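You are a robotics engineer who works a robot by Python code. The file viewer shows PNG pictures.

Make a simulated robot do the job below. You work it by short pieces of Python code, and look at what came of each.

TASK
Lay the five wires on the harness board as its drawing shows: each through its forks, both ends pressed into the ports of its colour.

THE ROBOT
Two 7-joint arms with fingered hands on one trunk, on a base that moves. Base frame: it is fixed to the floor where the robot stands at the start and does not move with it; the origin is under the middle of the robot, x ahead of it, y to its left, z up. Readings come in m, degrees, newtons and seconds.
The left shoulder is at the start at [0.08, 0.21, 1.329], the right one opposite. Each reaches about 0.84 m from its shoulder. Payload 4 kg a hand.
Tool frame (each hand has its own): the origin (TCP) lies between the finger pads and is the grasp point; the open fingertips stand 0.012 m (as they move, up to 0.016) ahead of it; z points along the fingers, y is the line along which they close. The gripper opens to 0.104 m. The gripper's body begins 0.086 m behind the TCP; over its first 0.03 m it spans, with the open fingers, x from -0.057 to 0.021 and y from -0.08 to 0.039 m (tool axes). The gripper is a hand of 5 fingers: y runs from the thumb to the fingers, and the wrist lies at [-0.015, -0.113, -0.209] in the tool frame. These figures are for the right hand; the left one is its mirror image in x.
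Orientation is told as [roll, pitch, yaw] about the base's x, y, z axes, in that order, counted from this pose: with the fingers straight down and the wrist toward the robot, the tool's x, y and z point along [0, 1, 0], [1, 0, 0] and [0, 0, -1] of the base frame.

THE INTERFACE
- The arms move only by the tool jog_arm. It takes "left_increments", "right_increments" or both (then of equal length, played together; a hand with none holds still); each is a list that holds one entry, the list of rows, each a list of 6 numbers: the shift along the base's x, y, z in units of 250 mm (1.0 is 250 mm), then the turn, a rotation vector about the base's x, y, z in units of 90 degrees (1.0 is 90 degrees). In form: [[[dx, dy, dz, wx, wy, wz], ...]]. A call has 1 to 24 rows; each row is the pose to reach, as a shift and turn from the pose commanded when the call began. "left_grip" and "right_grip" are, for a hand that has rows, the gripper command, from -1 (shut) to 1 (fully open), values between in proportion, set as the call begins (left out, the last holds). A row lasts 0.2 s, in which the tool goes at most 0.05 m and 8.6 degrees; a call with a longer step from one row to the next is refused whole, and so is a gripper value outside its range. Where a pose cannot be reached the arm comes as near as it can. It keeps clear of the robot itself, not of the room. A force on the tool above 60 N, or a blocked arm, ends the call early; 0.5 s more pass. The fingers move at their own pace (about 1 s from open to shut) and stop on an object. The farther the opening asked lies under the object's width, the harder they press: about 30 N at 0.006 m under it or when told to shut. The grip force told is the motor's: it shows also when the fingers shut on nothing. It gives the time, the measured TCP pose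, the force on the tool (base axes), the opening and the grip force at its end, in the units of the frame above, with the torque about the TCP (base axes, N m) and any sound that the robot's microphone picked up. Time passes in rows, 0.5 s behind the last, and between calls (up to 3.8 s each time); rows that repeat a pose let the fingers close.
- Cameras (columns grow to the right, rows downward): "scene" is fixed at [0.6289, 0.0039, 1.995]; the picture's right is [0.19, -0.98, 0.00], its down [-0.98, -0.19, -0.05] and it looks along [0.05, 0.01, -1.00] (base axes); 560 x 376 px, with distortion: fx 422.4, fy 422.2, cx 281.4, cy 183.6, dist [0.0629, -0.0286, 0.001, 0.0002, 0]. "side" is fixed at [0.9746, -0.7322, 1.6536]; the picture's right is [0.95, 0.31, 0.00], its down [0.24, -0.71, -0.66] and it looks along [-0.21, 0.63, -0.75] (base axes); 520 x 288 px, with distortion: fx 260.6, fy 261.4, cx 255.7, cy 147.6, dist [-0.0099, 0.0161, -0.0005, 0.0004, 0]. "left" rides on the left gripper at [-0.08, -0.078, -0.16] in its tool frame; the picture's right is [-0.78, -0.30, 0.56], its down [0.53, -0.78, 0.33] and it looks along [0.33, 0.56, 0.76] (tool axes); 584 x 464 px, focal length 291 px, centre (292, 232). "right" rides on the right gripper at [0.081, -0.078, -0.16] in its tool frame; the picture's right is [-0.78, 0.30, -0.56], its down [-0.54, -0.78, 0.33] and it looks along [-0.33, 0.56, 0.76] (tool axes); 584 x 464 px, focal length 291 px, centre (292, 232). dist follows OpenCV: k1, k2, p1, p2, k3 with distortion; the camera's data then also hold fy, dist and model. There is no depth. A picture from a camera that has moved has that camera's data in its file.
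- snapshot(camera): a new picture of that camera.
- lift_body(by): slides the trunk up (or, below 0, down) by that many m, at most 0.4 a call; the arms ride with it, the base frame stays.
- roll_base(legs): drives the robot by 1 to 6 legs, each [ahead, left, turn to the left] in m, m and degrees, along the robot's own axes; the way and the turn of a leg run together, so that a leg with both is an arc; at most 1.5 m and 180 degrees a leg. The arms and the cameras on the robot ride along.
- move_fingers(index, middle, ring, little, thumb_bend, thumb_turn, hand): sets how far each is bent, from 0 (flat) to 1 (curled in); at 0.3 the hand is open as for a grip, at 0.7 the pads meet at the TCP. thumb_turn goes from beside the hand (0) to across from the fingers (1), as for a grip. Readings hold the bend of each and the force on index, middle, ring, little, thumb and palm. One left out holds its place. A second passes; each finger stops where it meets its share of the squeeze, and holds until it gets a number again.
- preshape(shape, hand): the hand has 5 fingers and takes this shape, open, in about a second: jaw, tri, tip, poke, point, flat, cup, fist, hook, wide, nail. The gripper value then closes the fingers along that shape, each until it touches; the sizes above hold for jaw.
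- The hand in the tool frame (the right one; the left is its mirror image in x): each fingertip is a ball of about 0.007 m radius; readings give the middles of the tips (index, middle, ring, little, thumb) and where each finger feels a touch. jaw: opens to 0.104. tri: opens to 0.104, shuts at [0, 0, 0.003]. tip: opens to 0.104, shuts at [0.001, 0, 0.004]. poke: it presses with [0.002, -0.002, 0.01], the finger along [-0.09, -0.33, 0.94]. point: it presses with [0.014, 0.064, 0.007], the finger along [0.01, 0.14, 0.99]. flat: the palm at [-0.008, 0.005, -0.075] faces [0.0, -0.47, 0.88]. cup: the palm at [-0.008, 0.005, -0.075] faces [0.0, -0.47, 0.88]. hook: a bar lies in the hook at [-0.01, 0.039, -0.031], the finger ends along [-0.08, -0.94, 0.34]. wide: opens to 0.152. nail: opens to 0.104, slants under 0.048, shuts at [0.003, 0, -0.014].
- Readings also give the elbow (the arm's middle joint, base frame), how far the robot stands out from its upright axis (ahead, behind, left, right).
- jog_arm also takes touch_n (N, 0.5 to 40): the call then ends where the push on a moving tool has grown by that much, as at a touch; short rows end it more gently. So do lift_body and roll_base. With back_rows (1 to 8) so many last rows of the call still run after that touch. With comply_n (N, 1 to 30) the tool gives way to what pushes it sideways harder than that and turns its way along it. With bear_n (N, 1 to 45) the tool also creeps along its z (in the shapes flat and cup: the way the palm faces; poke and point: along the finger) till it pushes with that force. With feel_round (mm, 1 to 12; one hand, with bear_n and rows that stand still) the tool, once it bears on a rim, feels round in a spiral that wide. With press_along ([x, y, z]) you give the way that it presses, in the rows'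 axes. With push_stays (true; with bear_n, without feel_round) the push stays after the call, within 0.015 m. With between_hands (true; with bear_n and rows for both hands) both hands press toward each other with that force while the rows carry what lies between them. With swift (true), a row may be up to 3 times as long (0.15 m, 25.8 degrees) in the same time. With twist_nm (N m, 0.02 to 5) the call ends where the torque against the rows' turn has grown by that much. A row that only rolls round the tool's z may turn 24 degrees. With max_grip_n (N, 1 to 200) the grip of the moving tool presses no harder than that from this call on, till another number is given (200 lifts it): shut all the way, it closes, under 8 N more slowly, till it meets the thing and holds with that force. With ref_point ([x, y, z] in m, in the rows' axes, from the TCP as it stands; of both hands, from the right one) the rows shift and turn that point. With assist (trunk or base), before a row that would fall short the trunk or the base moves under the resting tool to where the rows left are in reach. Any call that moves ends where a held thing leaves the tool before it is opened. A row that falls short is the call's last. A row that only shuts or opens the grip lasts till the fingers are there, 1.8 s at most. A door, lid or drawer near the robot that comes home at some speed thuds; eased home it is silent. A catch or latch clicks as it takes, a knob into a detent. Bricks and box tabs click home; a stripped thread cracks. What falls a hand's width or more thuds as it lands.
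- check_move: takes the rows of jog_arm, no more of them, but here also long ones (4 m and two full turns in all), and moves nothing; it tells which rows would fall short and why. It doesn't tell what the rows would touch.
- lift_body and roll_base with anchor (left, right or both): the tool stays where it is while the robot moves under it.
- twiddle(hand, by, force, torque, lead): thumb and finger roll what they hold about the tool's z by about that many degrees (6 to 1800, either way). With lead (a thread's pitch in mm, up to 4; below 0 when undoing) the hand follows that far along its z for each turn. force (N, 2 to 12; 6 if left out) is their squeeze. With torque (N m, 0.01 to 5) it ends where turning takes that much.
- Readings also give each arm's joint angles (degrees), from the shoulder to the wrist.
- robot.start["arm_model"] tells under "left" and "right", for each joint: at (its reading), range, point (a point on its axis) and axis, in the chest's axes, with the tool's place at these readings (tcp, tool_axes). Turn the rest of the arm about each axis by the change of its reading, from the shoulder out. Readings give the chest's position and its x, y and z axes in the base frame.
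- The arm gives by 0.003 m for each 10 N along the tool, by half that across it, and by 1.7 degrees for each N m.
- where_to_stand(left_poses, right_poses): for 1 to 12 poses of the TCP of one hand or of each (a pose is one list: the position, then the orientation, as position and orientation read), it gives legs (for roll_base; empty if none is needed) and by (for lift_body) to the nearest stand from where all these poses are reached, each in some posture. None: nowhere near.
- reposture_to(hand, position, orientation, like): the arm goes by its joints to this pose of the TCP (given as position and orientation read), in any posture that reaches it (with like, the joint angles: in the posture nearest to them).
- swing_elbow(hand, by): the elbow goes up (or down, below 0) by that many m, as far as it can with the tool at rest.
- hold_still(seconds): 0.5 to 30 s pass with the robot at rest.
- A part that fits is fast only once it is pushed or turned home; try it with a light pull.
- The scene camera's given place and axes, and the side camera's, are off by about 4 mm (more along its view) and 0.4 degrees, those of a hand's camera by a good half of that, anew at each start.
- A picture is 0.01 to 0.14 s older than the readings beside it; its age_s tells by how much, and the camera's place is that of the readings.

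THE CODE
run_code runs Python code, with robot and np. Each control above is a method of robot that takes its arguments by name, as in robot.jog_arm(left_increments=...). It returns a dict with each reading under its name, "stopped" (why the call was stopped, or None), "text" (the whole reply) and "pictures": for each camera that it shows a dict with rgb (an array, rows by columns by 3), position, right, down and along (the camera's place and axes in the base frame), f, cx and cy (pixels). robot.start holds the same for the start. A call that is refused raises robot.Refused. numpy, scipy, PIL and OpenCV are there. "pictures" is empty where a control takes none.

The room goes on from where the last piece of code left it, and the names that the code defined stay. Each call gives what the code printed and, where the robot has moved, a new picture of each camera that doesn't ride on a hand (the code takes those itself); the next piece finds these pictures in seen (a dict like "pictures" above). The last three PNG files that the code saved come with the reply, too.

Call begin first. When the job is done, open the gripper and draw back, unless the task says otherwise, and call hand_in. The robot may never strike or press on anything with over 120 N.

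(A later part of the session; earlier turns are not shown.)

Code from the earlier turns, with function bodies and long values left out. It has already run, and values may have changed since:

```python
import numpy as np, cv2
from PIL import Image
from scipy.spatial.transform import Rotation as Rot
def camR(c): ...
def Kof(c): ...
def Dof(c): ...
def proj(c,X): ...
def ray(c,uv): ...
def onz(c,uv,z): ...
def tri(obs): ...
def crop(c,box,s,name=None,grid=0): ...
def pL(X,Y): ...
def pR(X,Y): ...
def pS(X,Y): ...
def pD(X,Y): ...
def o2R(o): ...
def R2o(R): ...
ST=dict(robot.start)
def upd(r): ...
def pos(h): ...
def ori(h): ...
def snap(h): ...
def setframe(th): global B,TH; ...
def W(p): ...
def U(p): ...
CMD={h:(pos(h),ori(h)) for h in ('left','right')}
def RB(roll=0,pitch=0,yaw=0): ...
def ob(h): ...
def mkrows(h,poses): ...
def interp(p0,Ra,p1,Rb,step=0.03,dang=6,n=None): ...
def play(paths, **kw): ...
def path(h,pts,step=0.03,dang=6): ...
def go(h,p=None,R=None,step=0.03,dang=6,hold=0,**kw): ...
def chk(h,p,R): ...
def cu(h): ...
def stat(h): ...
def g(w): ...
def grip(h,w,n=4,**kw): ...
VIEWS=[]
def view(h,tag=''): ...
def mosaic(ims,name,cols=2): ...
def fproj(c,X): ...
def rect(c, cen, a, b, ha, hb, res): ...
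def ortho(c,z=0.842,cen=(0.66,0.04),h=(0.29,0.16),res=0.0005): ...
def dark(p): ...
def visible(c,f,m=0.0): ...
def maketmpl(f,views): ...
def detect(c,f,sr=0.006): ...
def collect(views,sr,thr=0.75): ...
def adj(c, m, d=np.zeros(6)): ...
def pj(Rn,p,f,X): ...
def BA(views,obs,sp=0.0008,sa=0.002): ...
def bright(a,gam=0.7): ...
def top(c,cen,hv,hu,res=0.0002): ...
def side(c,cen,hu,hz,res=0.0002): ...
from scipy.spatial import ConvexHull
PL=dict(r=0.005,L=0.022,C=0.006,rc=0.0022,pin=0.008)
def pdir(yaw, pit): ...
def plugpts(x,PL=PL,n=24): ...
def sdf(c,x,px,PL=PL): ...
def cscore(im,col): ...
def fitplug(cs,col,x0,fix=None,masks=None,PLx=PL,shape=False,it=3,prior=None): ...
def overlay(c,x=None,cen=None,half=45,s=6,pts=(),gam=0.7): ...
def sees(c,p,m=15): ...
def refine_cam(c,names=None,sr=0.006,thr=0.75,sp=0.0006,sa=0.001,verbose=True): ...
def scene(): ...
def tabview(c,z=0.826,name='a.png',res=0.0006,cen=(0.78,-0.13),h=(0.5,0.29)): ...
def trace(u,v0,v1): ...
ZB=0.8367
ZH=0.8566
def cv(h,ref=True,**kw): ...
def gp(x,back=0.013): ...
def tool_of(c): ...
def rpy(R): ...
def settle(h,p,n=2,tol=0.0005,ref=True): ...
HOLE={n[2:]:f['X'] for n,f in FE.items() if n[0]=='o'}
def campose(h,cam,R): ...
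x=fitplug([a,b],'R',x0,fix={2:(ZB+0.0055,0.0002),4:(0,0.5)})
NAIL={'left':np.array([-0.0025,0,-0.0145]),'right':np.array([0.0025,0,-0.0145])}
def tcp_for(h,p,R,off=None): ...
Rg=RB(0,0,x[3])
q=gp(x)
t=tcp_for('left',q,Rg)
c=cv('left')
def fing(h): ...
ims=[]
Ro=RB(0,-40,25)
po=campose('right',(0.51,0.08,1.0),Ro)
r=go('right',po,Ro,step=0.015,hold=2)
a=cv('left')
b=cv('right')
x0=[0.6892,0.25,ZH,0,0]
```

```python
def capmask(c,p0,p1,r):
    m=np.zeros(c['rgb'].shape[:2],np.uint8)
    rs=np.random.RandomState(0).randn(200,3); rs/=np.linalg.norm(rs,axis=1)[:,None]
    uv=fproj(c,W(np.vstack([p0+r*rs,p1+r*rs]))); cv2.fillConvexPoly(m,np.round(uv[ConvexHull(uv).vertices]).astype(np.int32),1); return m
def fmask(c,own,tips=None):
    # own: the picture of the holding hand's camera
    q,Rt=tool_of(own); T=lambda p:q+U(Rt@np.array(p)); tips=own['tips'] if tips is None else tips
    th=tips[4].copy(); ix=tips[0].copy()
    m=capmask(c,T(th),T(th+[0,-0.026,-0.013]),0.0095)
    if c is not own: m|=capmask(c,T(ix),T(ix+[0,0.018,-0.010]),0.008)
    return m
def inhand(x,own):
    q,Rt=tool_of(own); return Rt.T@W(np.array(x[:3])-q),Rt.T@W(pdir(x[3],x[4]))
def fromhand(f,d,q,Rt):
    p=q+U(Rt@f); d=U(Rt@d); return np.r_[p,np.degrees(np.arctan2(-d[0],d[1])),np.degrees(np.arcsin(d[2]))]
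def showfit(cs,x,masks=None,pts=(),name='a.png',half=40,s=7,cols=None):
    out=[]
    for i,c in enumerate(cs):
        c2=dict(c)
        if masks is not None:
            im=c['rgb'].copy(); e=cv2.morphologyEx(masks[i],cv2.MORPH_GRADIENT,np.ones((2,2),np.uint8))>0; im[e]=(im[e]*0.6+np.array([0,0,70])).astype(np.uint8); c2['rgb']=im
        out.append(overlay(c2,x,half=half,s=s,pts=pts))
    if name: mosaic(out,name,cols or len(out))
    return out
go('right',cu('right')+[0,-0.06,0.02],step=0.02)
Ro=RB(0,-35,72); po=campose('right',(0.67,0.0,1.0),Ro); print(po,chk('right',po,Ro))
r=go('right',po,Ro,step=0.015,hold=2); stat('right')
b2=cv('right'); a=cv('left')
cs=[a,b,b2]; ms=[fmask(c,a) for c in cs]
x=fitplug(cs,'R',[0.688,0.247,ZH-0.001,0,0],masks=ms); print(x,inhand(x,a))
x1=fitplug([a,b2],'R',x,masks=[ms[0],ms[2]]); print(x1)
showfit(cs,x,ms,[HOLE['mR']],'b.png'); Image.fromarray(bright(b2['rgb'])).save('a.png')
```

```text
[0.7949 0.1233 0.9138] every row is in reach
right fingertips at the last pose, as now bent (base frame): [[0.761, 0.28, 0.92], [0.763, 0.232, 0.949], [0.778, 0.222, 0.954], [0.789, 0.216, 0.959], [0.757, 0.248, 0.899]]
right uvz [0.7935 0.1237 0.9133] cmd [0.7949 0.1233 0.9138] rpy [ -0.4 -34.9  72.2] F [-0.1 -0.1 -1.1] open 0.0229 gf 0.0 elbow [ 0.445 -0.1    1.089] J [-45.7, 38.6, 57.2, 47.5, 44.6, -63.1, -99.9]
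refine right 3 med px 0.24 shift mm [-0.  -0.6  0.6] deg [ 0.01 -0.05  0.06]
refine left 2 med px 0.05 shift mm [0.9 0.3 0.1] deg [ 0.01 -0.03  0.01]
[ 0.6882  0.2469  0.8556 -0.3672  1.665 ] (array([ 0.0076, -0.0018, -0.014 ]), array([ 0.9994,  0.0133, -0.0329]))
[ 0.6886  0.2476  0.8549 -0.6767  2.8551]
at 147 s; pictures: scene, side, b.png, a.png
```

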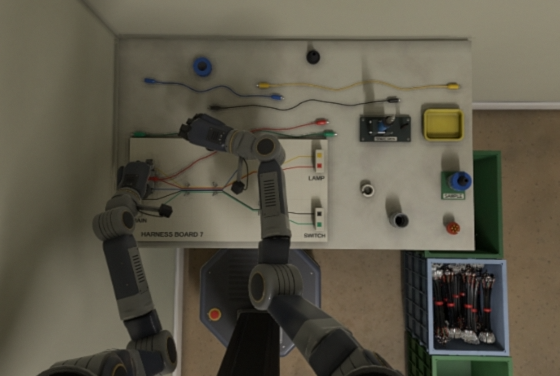

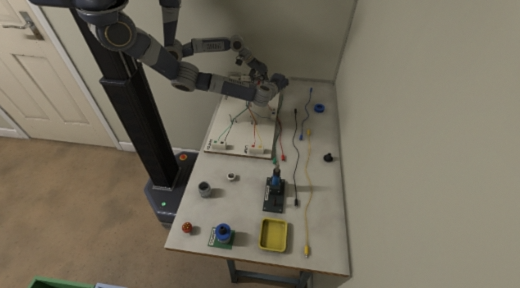

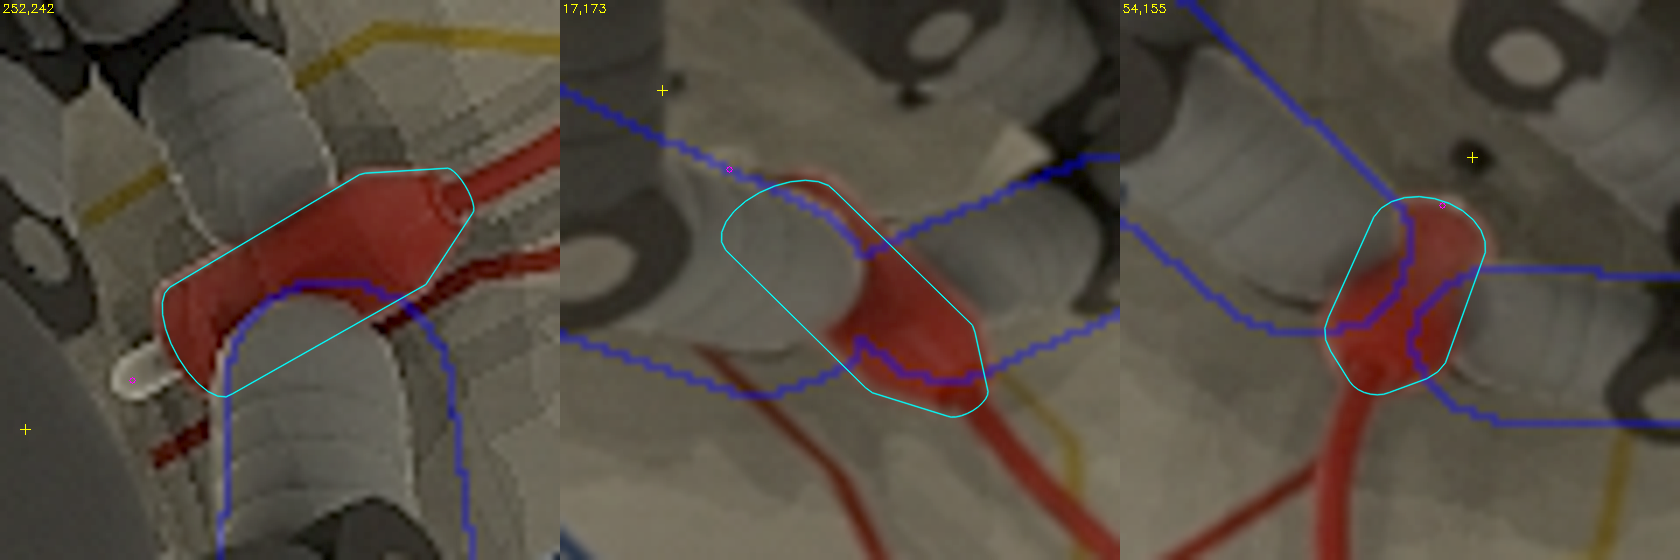

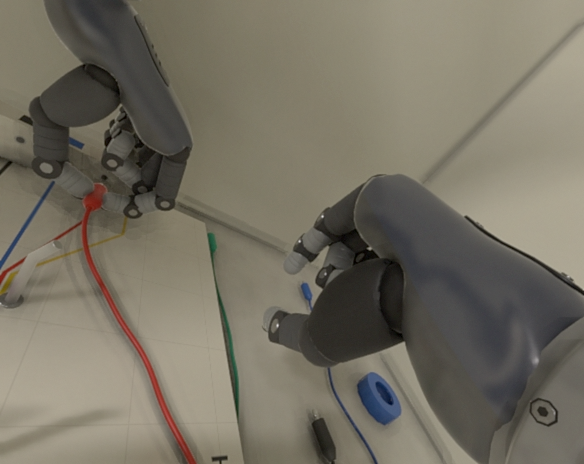

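```python
PL['pin']=0.0105
IH={'left':inhand([0.6885,0.2473,0.8553,-0.5,2.2],a)}
def plugnow(h,ref=True):
    c=cv(h,ref,verbose=False); q,Rt=tool_of(c); return fromhand(*IH[h],q,Rt),c
def mf(h): return np.round(U(ST.get(h+'_mean force',[0,0,0])),1)
def snd(r): return [l for l in r['text'].split('\n') if any(w in l.lower() for w in('sound','click','thud','hear'))]
go('left',cu('left')+[0.0007,0.006,0.0011],step=0.002,hold=3); xx,a=plugnow('left'); print(xx,mf('left'))
b=cv('right'); cs=[a,b]; ms=[fmask(c,a) for c in cs]
x=fitplug(cs,'R',xx,masks=ms); print(x)
showfit(cs,x,ms,[HOLE['mR']],'a.png')
```

```text
[ 0.6895  0.2525  0.8548 -0.5312  2.2357] [ 0.6 -0.1 -0. ]
refine right 4 med px 0.31 shift mm [ 0.1 -0.5  0.8] deg [ 0.01 -0.06  0.07]
[0.6883 0.2529 0.855  6.0802 6.0032]
at 148 s; pictures: scene, side, a.png
```

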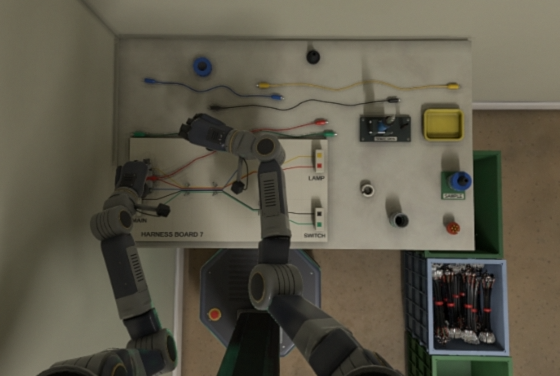

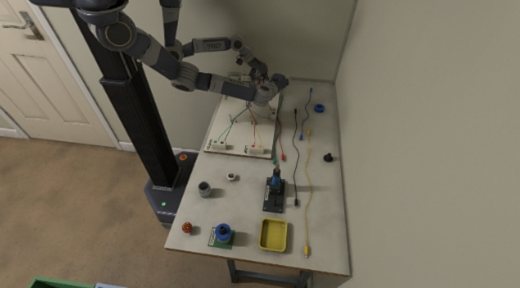

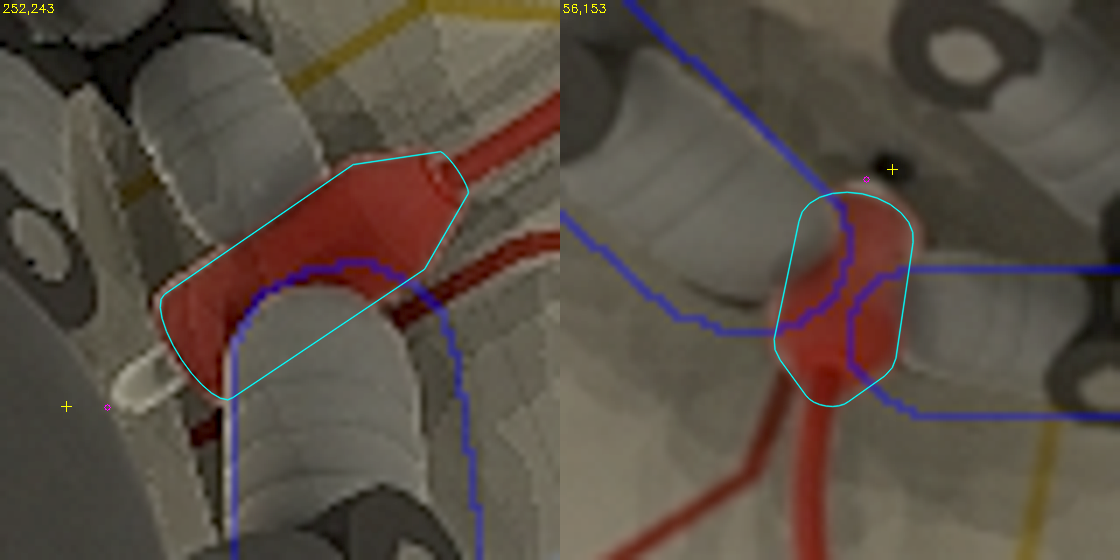

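```python
print(ST['left_touch'],ST['left_finger forces']); fing('left')
r=upd(robot.hold_still(seconds=3)); print(ST['left_touch'],ST['left_finger forces'],mf('left'),ST['left_torque']); fing('left')
a2=cv('left'); b2=cv('right')
prev=[c for c in VIEWS if c['hand']=='left'][-4:]
mosaic([bright(crop(k,(240,230,340,330),4)) for k in prev]+[bright(crop(k,(20,120,220,240),4))[40:440] for k in(b2,)],'a.png',4)
```

```text
[[-0.0027, 0.0037, -0.0121], None, None, None, [-0.0034, -0.0078, -0.0131]] [10.6, 0.1, 0.0, 0.0, 9.8, 0.0]
   0.0052 11.9 [-0.0044  0.0076 -0.0124 -0.0049 -0.0129 -0.0153] [10.6  9.8] [[-0.0027, 0.0037, -0.0121], [-0.0034, -0.0078, -0.0131]]
[[-0.0032, 0.0043, -0.0118], None, None, None, [-0.0032, -0.0075, -0.0129]] [11.3, 0.1, 0.0, 0.1, 10.5, 0.0] [ 0.1  0.  -0.1] [-0.02, 0.02, 0.02]
   0.0052 11.9 [-0.0044  0.0076 -0.0124 -0.0037 -0.0117 -0.0154] [11.3 10.5] [[-0.0032, 0.0043, -0.0118], [-0.0032, -0.0075, -0.0129]]
refine left 3 med px 0.13 shift mm [ 0.7 -1.5  0.2] deg [-0.01 -0.05  0.06]
refine right 3 med px 0.17 shift mm [ 0.  -0.5  0.8] deg [ 0.01 -0.04  0.04]
at 151 s; pictures: scene, side
```

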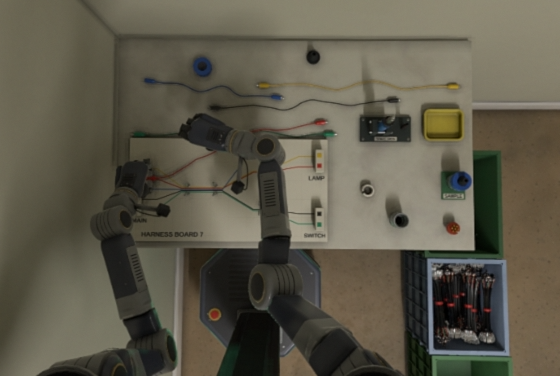

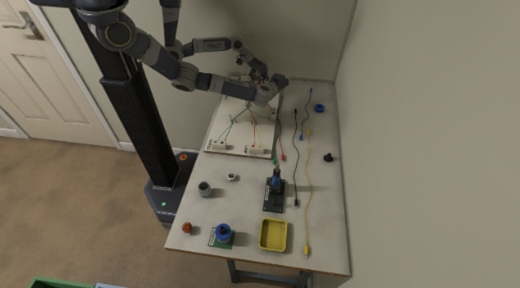

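```python
mosaic([bright(crop(k,(240,230,340,330),4)) for k in prev],'a.png',4)
Image.fromarray(bright(crop(b2,(0,120,220,250),6))).save('b.png')
```

```text
at 151 s; pictures: a.png, b.png
```

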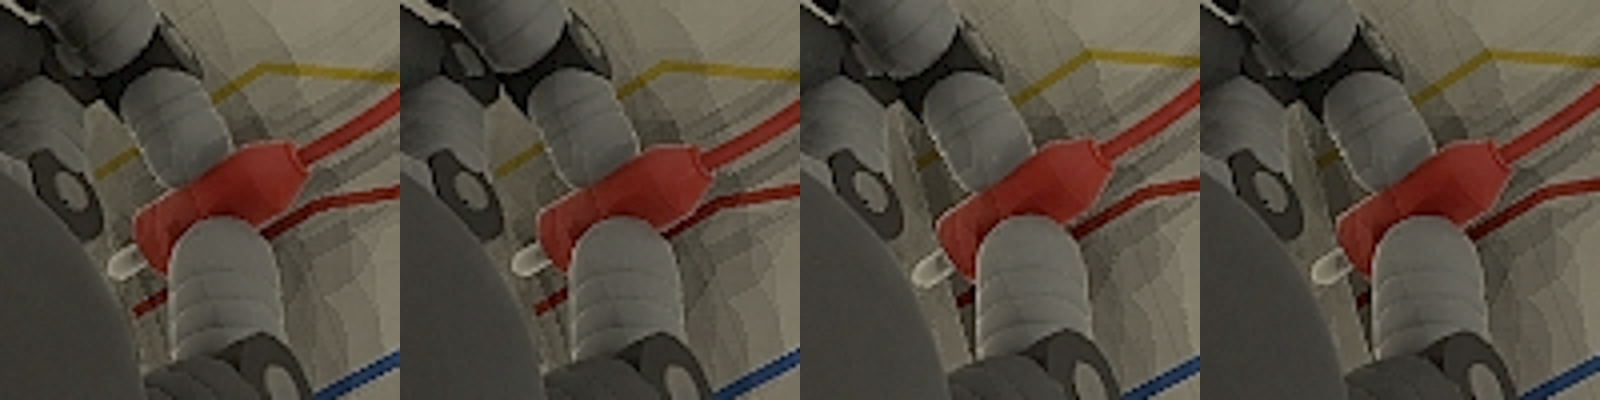

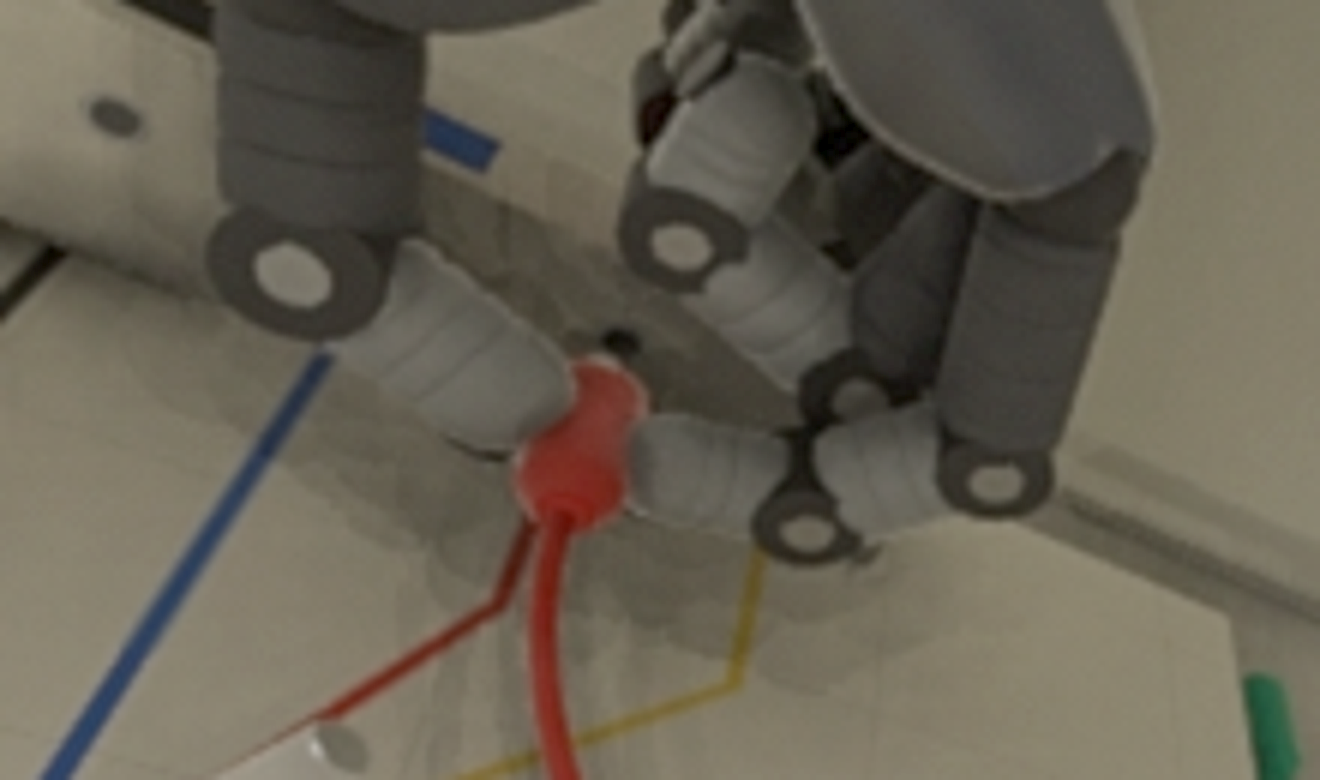

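```python
def tip(x): return np.array(x[:3])+PL['pin']*pdir(x[3],x[4])
cs=[a2,b2]; ms=[fmask(c,a2) for c in cs]
x=fitplug(cs,'R',xx,masks=ms); print(x,tip(x),HOLE['mR'])
e=HOLE['mR']-(np.array(x[:3])+tip(x))/2; e[1]=0; print(e)
go('left',cu('left')+e,hold=2)
r=go('left',cu('left')+[0,0.016,0],step=0.001,touch_n=4); stat('left'); print(snd(r),ST['left_finger forces'])
r=upd(robot.hold_still(seconds=1)); print(mf('left'))
xx,a=plugnow('left'); b=cv('right'); cs=[a,b]; ms=[fmask(c,a) for c in cs]
x=fitplug(cs,'R',xx,masks=ms); print(xx,x,tip(x))
showfit(cs,x,ms,[HOLE['mR']],'a.png')
```

```text
[0.6887 0.2532 0.855  4.694  5.5308] [0.6878 0.2636 0.856 ] [0.6892 0.2672 0.8566]
[0.001  0.     0.0011]
STOPPED: stopped in row 12 (left hand): the force on the tool changed by as much as was asked; the commanded pose now lies on the row's line, as far along as the tool got
left uvz [0.6909 0.2525 0.8428] cmd [0.6909 0.2525 0.8428] rpy [-0.1  0.2  0.4] F [ 0.3 -2.9  0. ] open 0.0052 gf 11.8 elbow [0.294 0.168 1.034] J [11.5, -4.5, 7.6, 94.8, 14.2, -55.7, -22.8]
[] [11.7, 0.6, 0.0, 0.0, 10.6, 0.1]
[ 0.1 -2.7  0.1]
refine right 5 med px 0.09 shift mm [-0.1 -0.4  0.6] deg [0.   0.01 0.01]
[ 0.69    0.2599  0.8573 -0.5659  2.3171] [0.689  0.26   0.8575 4.4171 5.0959] [0.6882 0.2705 0.8584]
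at 156 s; pictures: scene, side, a.png
```

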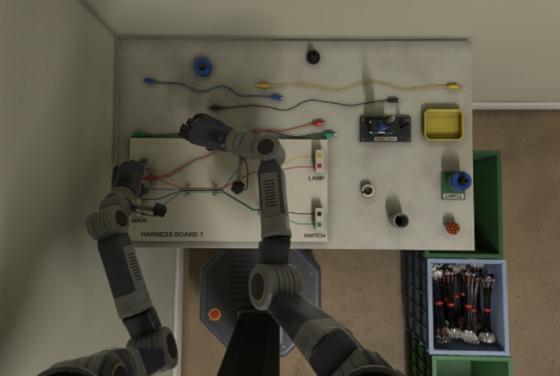

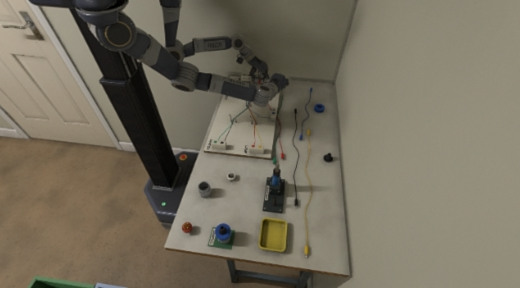

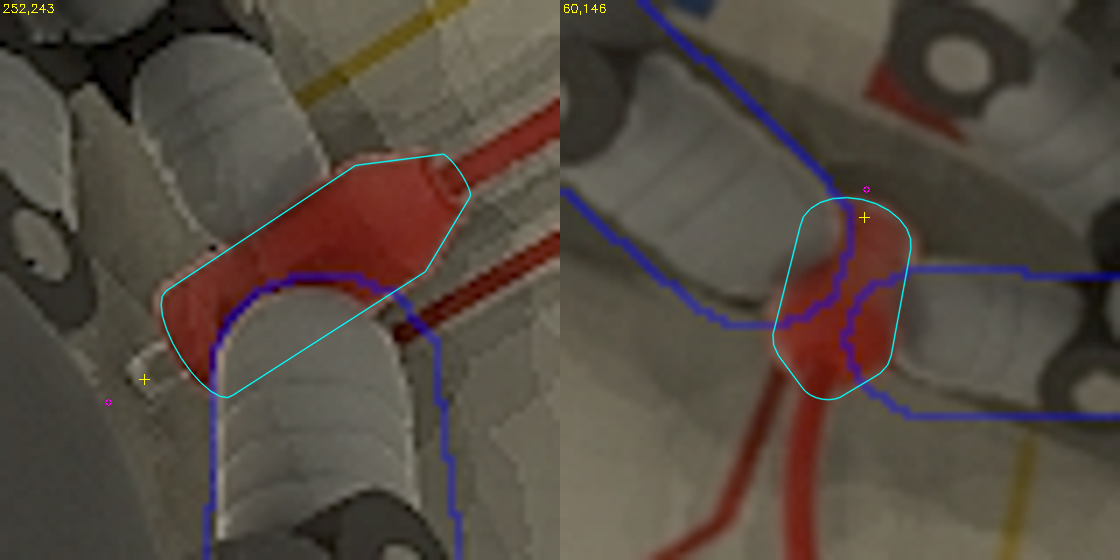

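```python
print(ST['left_touch'],ST['left_finger forces'])
for i in range(3):
    r=go('left',cu('left')+[0,0.0012,0],hold=3)
    xx,a=plugnow('left'); print(cu('left'),xx[:3],mf('left'),ST['left_finger forces'],ST['left_touch'][1:4],snd(r))
b=cv('right'); cs=[a,b]; ms=[fmask(c,a) for c in cs]
x=fitplug(cs,'R',xx,masks=ms); print(x)
showfit(cs,x,ms,[HOLE['mR']],'a.png')
Image.fromarray(bright(crop(b,(0,120,220,250),6))).save('b.png')
```

```text
[[-0.0022, 0.004, -0.0109], [0.0105, 0.0249, -0.025], None, None, [-0.0036, -0.0084, -0.0122]] [11.8, 0.5, 0.0, 0.1, 10.7, 0.1]
[0.6909 0.2537 0.8428] [0.6901 0.2601 0.857 ] [ 0.4 -4.3 -0.6] [12.1, 0.6, 0.1, 0.1, 10.5, 0.0] [[0.012, 0.0252, -0.0237], None, None] []
[0.6909 0.2549 0.8428] [0.6902 0.2602 0.8568] [ 0.5 -5.4  0.7] [11.6, 1.6, 0.0, 0.1, 10.6, 0.0] [[0.0146, 0.0237, -0.0241], None, None] []
[0.6909 0.2561 0.8428] [0.6902 0.2605 0.8566] [ 0.1 -7.1  1.5] [11.6, 2.1, 0.1, 0.1, 10.6, 0.0] [[0.0142, 0.0245, -0.0239], None, None] []
refine right 2 med px 0.02 shift mm [0.7 0.5 1.3] deg [ 0.05 -0.   -0.03]
[0.6889 0.2602 0.8574 4.5234 6.1704]
at 159 s; pictures: scene, side, a.png, b.png
```

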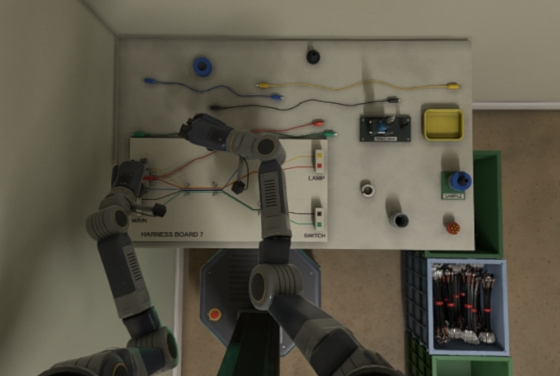

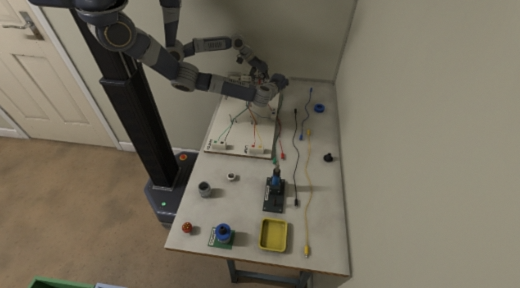

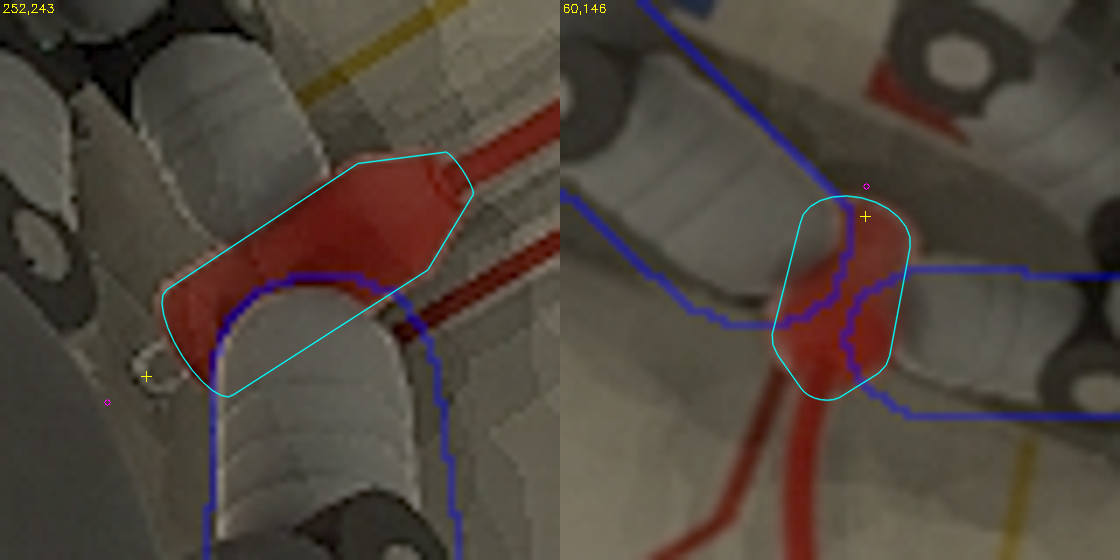

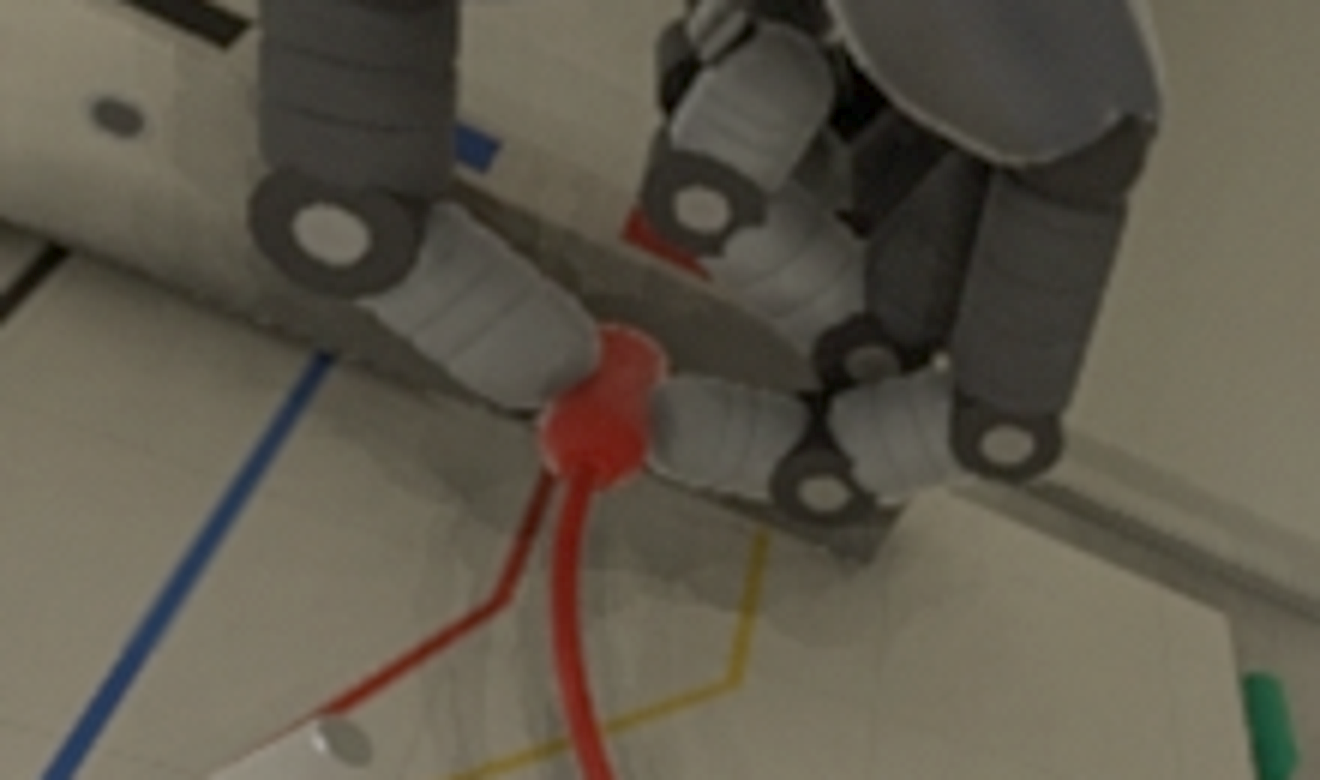

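```python
def turn_about(h,R1,ptool,shift=(0,0,0),**kw):
    p,R=CMD[h]; c=p+R@np.array(ptool); rv=Rot.from_matrix(R1@R.T).as_rotvec(); n=max(1,int(np.ceil(np.degrees(np.linalg.norm(rv))/kw.pop('dang',3))))
    pa=[]
    for i in range(1,n+1):
        Ri=Rot.from_rotvec(rv*i/n).as_matrix()@R; pa.append((c+W(shift)*i/n-Ri@np.array(ptool),Ri))
    return play({h:pa+[pa[-1]]*kw.pop('hold',2)},**kw)
r=go('left',cu('left')+[0,-0.010,0],step=0.002,hold=2); print(mf('left'))
r=turn_about('left',RB(0,-15,-3),IH['left'][0]); stat('left')
xx,a=plugnow('left'); b=cv('right'); cs=[a,b]; ms=[fmask(c,a) for c in cs]
x=fitplug(cs,'R',xx,masks=ms); print(xx,x,tip(x))
showfit(cs,x,ms,[HOLE['mR']],'a.png')
Image.fromarray(bright(crop(b,(0,120,220,250),6))).save('b.png')
```

```text
[ 0.3  0.1 -0.3]
left uvz [0.6949 0.2467 0.8448] cmd [0.6939 0.2459 0.8437] rpy [  0.2 -15.2  -3.4] F [-0.5  0.1 -0.7] open 0.0052 gf 12.1 elbow [0.247 0.16  1.043] J [10.4, -12.9, 10.8, 94.3, 35.6, -36.6, -43.4]
refine right 2 med px 0.12 shift mm [ 0.  -0.2  0.7] deg [ 0.02 -0.03  0.03]
[ 0.6914  0.2542  0.8574 -3.6243  2.7632] [0.6903 0.2546 0.8583 0.1469 7.8816] [0.6903 0.265  0.8597]
at 162 s; pictures: scene, side, a.png, b.png
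```

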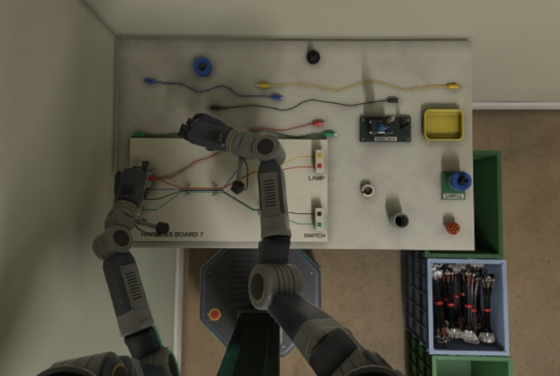

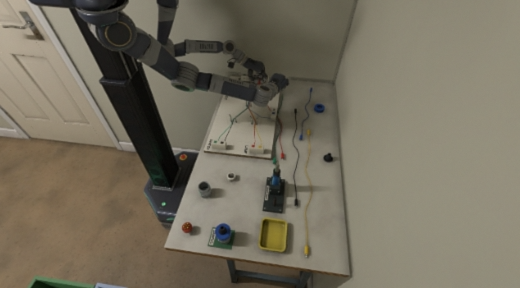

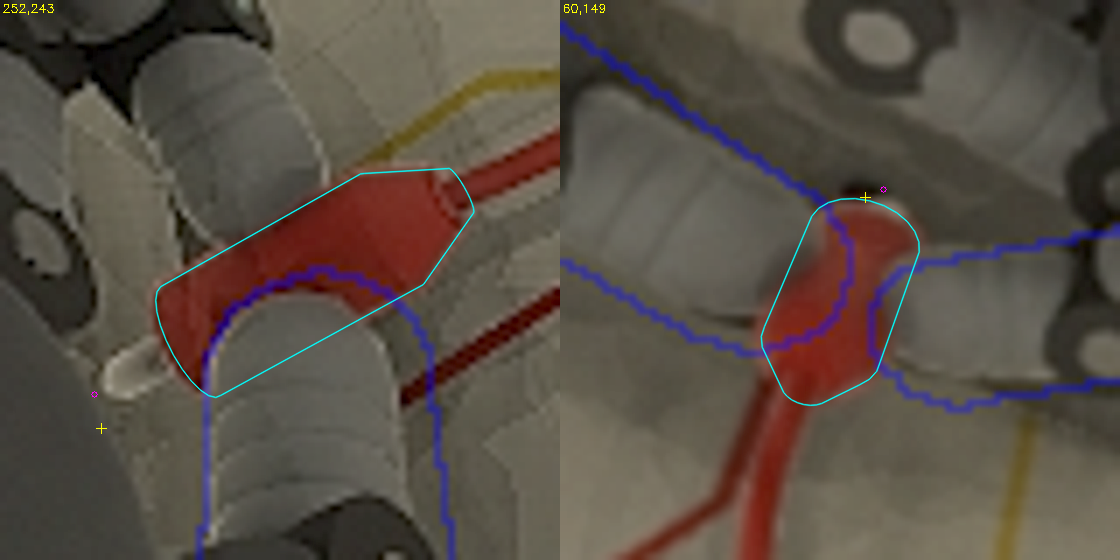

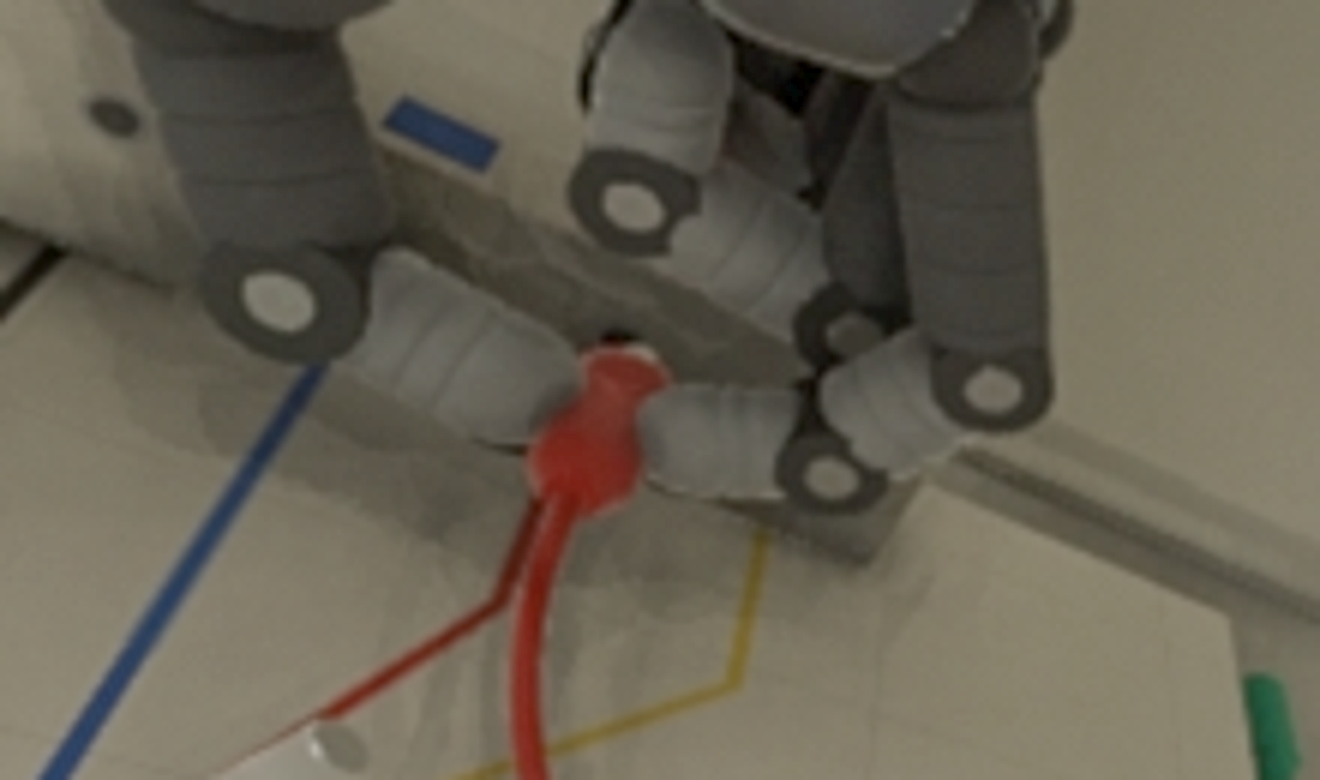

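```python
PL['pin']=0.009
OTH={'left':'right','right':'left'}
def measure(h,col,hole,name='a.png',show=True):
    xx,a=plugnow(h); b=cv(OTH[h],verbose=False); cs=[a,b]; ms=[fmask(c,a) for c in cs]
    x=fitplug(cs,col,xx,masks=ms); IH[h]=inhand(x,a)
    print('plug',np.round(x[:3],4),np.round(x[3:],1),'tip-hole mm',np.round((tip(x)-HOLE[hole])*1000,1),'inhand',np.round(IH[h][0]*1000,1),np.round(IH[h][1],2))
    if show: showfit(cs,x,ms,[HOLE[hole]],name)
    return x,cs
AXY={'m':0,'l':180,'s':180,'h':-90}
def align(h,x,hole,gap,gy=1.0,gp_=1.0,**kw):
    yw=AXY[hole[0]]; d0=pdir(x[3],x[4]); dy=(x[3]-yw+180)%360-180
    d1=pdir(x[3]-gy*dy,x[4]*(1-gp_)); ax=np.cross(d0,d1); dR=Rot.from_rotvec(W(ax)).as_matrix()
    f,d=IH[h]; pt=f+PL['pin']*d
    return turn_about(h,dR@CMD[h][1],pt,HOLE[hole]-gap*pdir(yw,0)-tip(x),**kw)
IH['left']=inhand(x,a)
align('left',x,'mR',0.003,gp_=0.85); stat('left')
x,cs=measure('left','R','mR')
align('left',x,'mR',0.002,0,0)
x,cs=measure('left','R','mR')
```

```text
left uvz [0.6935 0.2448 0.8424] cmd [0.6928 0.2449 0.8429] rpy [ -6.7 -15.4  -1.3] F [-0.1  0.1 -0.2] open 0.0052 gf 12.1 elbow [0.258 0.16  1.038] J [11.1, -11.3, 14.3, 92.0, 44.6, -41.5, -47.7]
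plug [0.6902 0.2554 0.8549] [-0.6  0.6] tip-hole mm [ 1.1 -2.8 -1.6] inhand [  8.7  -2.  -14.2] [ 0.99 -0.01 -0.13]
plug [0.6891 0.2561 0.8574] [-0.6  0.9] tip-hole mm [-0.  -2.1  1. ] inhand [  9.1  -1.6 -13.6] [ 0.99 -0.01 -0.14]
at 164 s; pictures: scene, side, a.png
```

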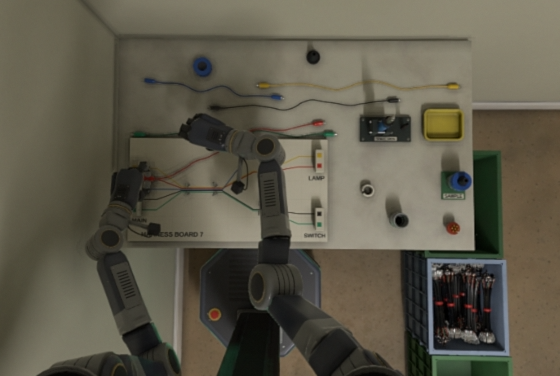

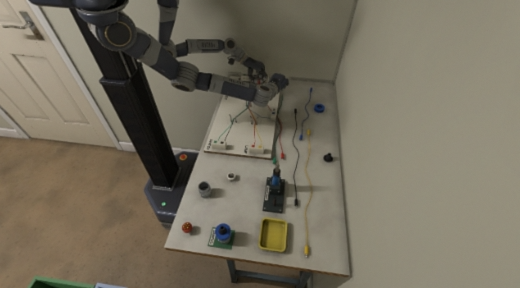

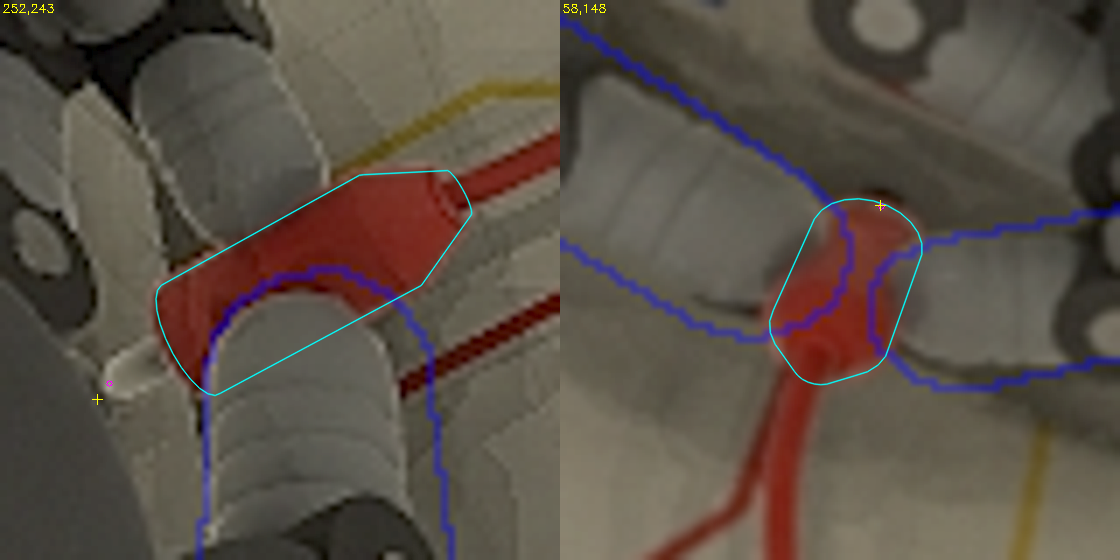

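```python
def pushsteps(h,hole,n,st=0.0015,fmax=9):
    d=pdir(AXY[hole[0]],0)
    for i in range(n):
        r=go(h,cu(h)+st*d,hold=3)
        xx,a=plugnow(h); F=U(ST[h+'_mean force']); print('cmd',cu(h),'face-hole mm',np.round((xx[:3]-HOLE[hole])*1000,1),'F',mf(h),ST[h+'_finger forces'],snd(r))
        if -F@d>fmax or r['stopped'] or snd(r): break
go('left',cu('left')+[0,0,-0.0004])
pushsteps('left','mR',9,fmax=7)
x,cs=measure('left','R','mR')
```

```text
cmd [0.6917 0.2472 0.8441] face-hole mm [ 0.1 -9.1  0.5] F [-0.4 -0.3 -0.5] [10.8, 0.0, 0.0, 0.0, 10.8, 0.1] []
cmd [0.6917 0.2487 0.8441] face-hole mm [ 1.  -7.4 -0.5] F [ 0.1 -1.7 -0.8] [10.9, 0.1, 0.1, 0.1, 10.4, 0.0] []
cmd [0.6917 0.2502 0.8441] face-hole mm [ 0.3 -7.2  0.3] F [-0.2 -2.9 -0.8] [11.1, 0.0, 0.0, 0.1, 10.4, 0.0] []
cmd [0.6917 0.2517 0.8441] face-hole mm [ 0.2 -6.3  0.4] F [-0.1 -3.6 -0.6] [10.8, 0.1, 0.1, 0.0, 10.3, 0.0] []
cmd [0.6917 0.2532 0.8441] face-hole mm [ 0.3 -5.7  0.5] F [ 0.5 -5.2 -0.6] [10.9, 0.1, 0.0, 0.1, 10.4, 0.0] []
cmd [0.6917 0.2547 0.8441] face-hole mm [ 0.4 -4.3  0.5] F [ 0.2 -6.8 -0.2] [11.0, 0.0, 0.0, 0.1, 10.6, 0.0] []
cmd [0.6917 0.2562 0.8441] face-hole mm [ 0.9 -3.8 -0.3] F [-0.2 -7.3  0.5] [10.9, 0.0, 0.1, 0.1, 11.0, 0.0] []
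plug [0.6887 0.2613 0.8571] [3.1 2.2] tip-hole mm [-1.   3.1  0.9] inhand [  6.9  -2.7 -14.5] [ 0.98 -0.07 -0.18]
at 171 s; pictures: scene, side, a.png
```

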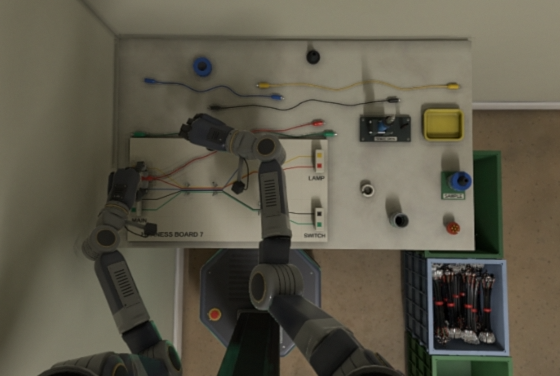

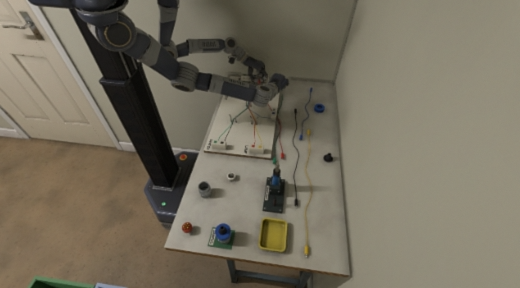

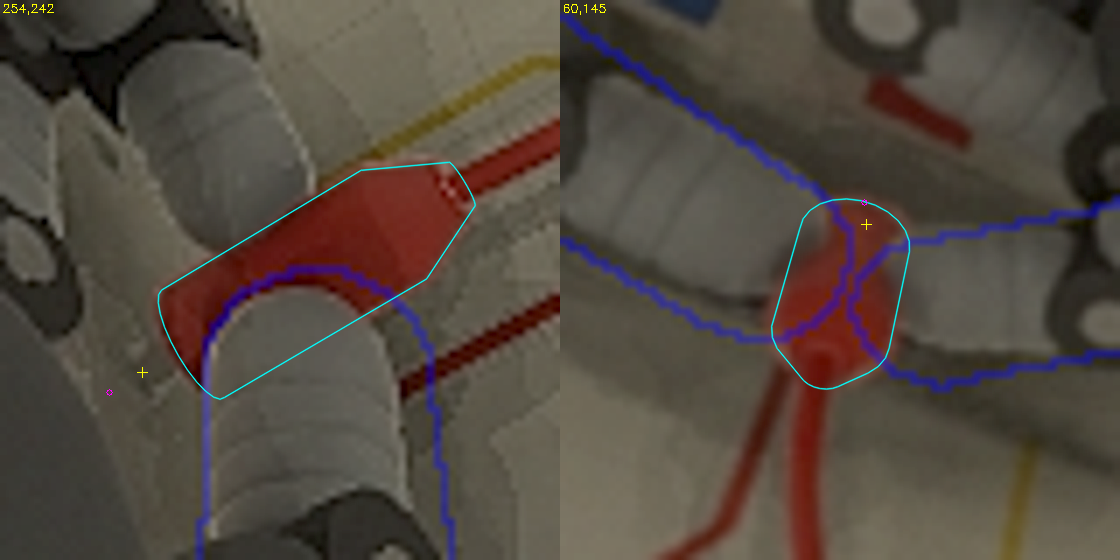

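```python
r=grip('left',0,n=5,max_grip_n=24); fing('left'); print(mf('left'))
x,cs=measure('left','R','mR','b.png')
pushsteps('left','mR',4,fmax=12); fing('left')
x,cs=measure('left','R','mR')
```

```text
0.0041 24.2 [-0.0043  0.0072 -0.0127 -0.0034 -0.0117 -0.0148] [20.7 19.9] [[-0.001, 0.0045, -0.0098], [-0.0025, -0.0072, -0.0094]]
[ 0.6 -7.5  0.2]
plug [0.6894 0.2618 0.8569] [4.  1.3] tip-hole mm [-0.5  3.6  0.6] inhand [  7.   -2.4 -13.8] [ 0.98 -0.09 -0.16]
cmd [0.6917 0.2577 0.8441] face-hole mm [ 0.  -5.2  0.7] F [ 1.5 -8.  -0.8] [21.4, 0.1, 0.0, 0.1, 20.3, 0.1] []
cmd [0.6917 0.2592 0.8441] face-hole mm [ 0.2 -4.6  0.2] F [  1.9 -10.2  -0.3] [22.0, 0.0, 0.0, 0.0, 21.4, 0.1] []
off target left [ 0.0015 -0.0061  0.0012] []
cmd [0.6917 0.2607 0.8441] face-hole mm [-0.2 -4.4  0.7] F [  1.3 -11.5   0.1] [22.2, 0.0, 0.1, 0.0, 23.4, 0.1] []
off target left [ 0.0016 -0.0074  0.0012] []
cmd [0.6917 0.2622 0.8441] face-hole mm [-0.3 -4.2  0.8] F [  1.6 -13.4   0.6] [22.2, 0.1, 0.1, 0.0, 24.2, 0.1] []
   0.0027 23.8 [-0.0043  0.0072 -0.0127 -0.0053 -0.0122 -0.0137] [22.2 24.2] [[-0.0016, 0.005, -0.0092], [-0.0018, -0.0075, -0.0085]]
plug [0.6896 0.2623 0.8567] [3.5 2. ] tip-hole mm [-0.2  4.1  0.5] inhand [  6.4  -2.  -13. ] [ 0.98 -0.08 -0.17]
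at 175 s; pictures: scene, side, b.png, a.png
```

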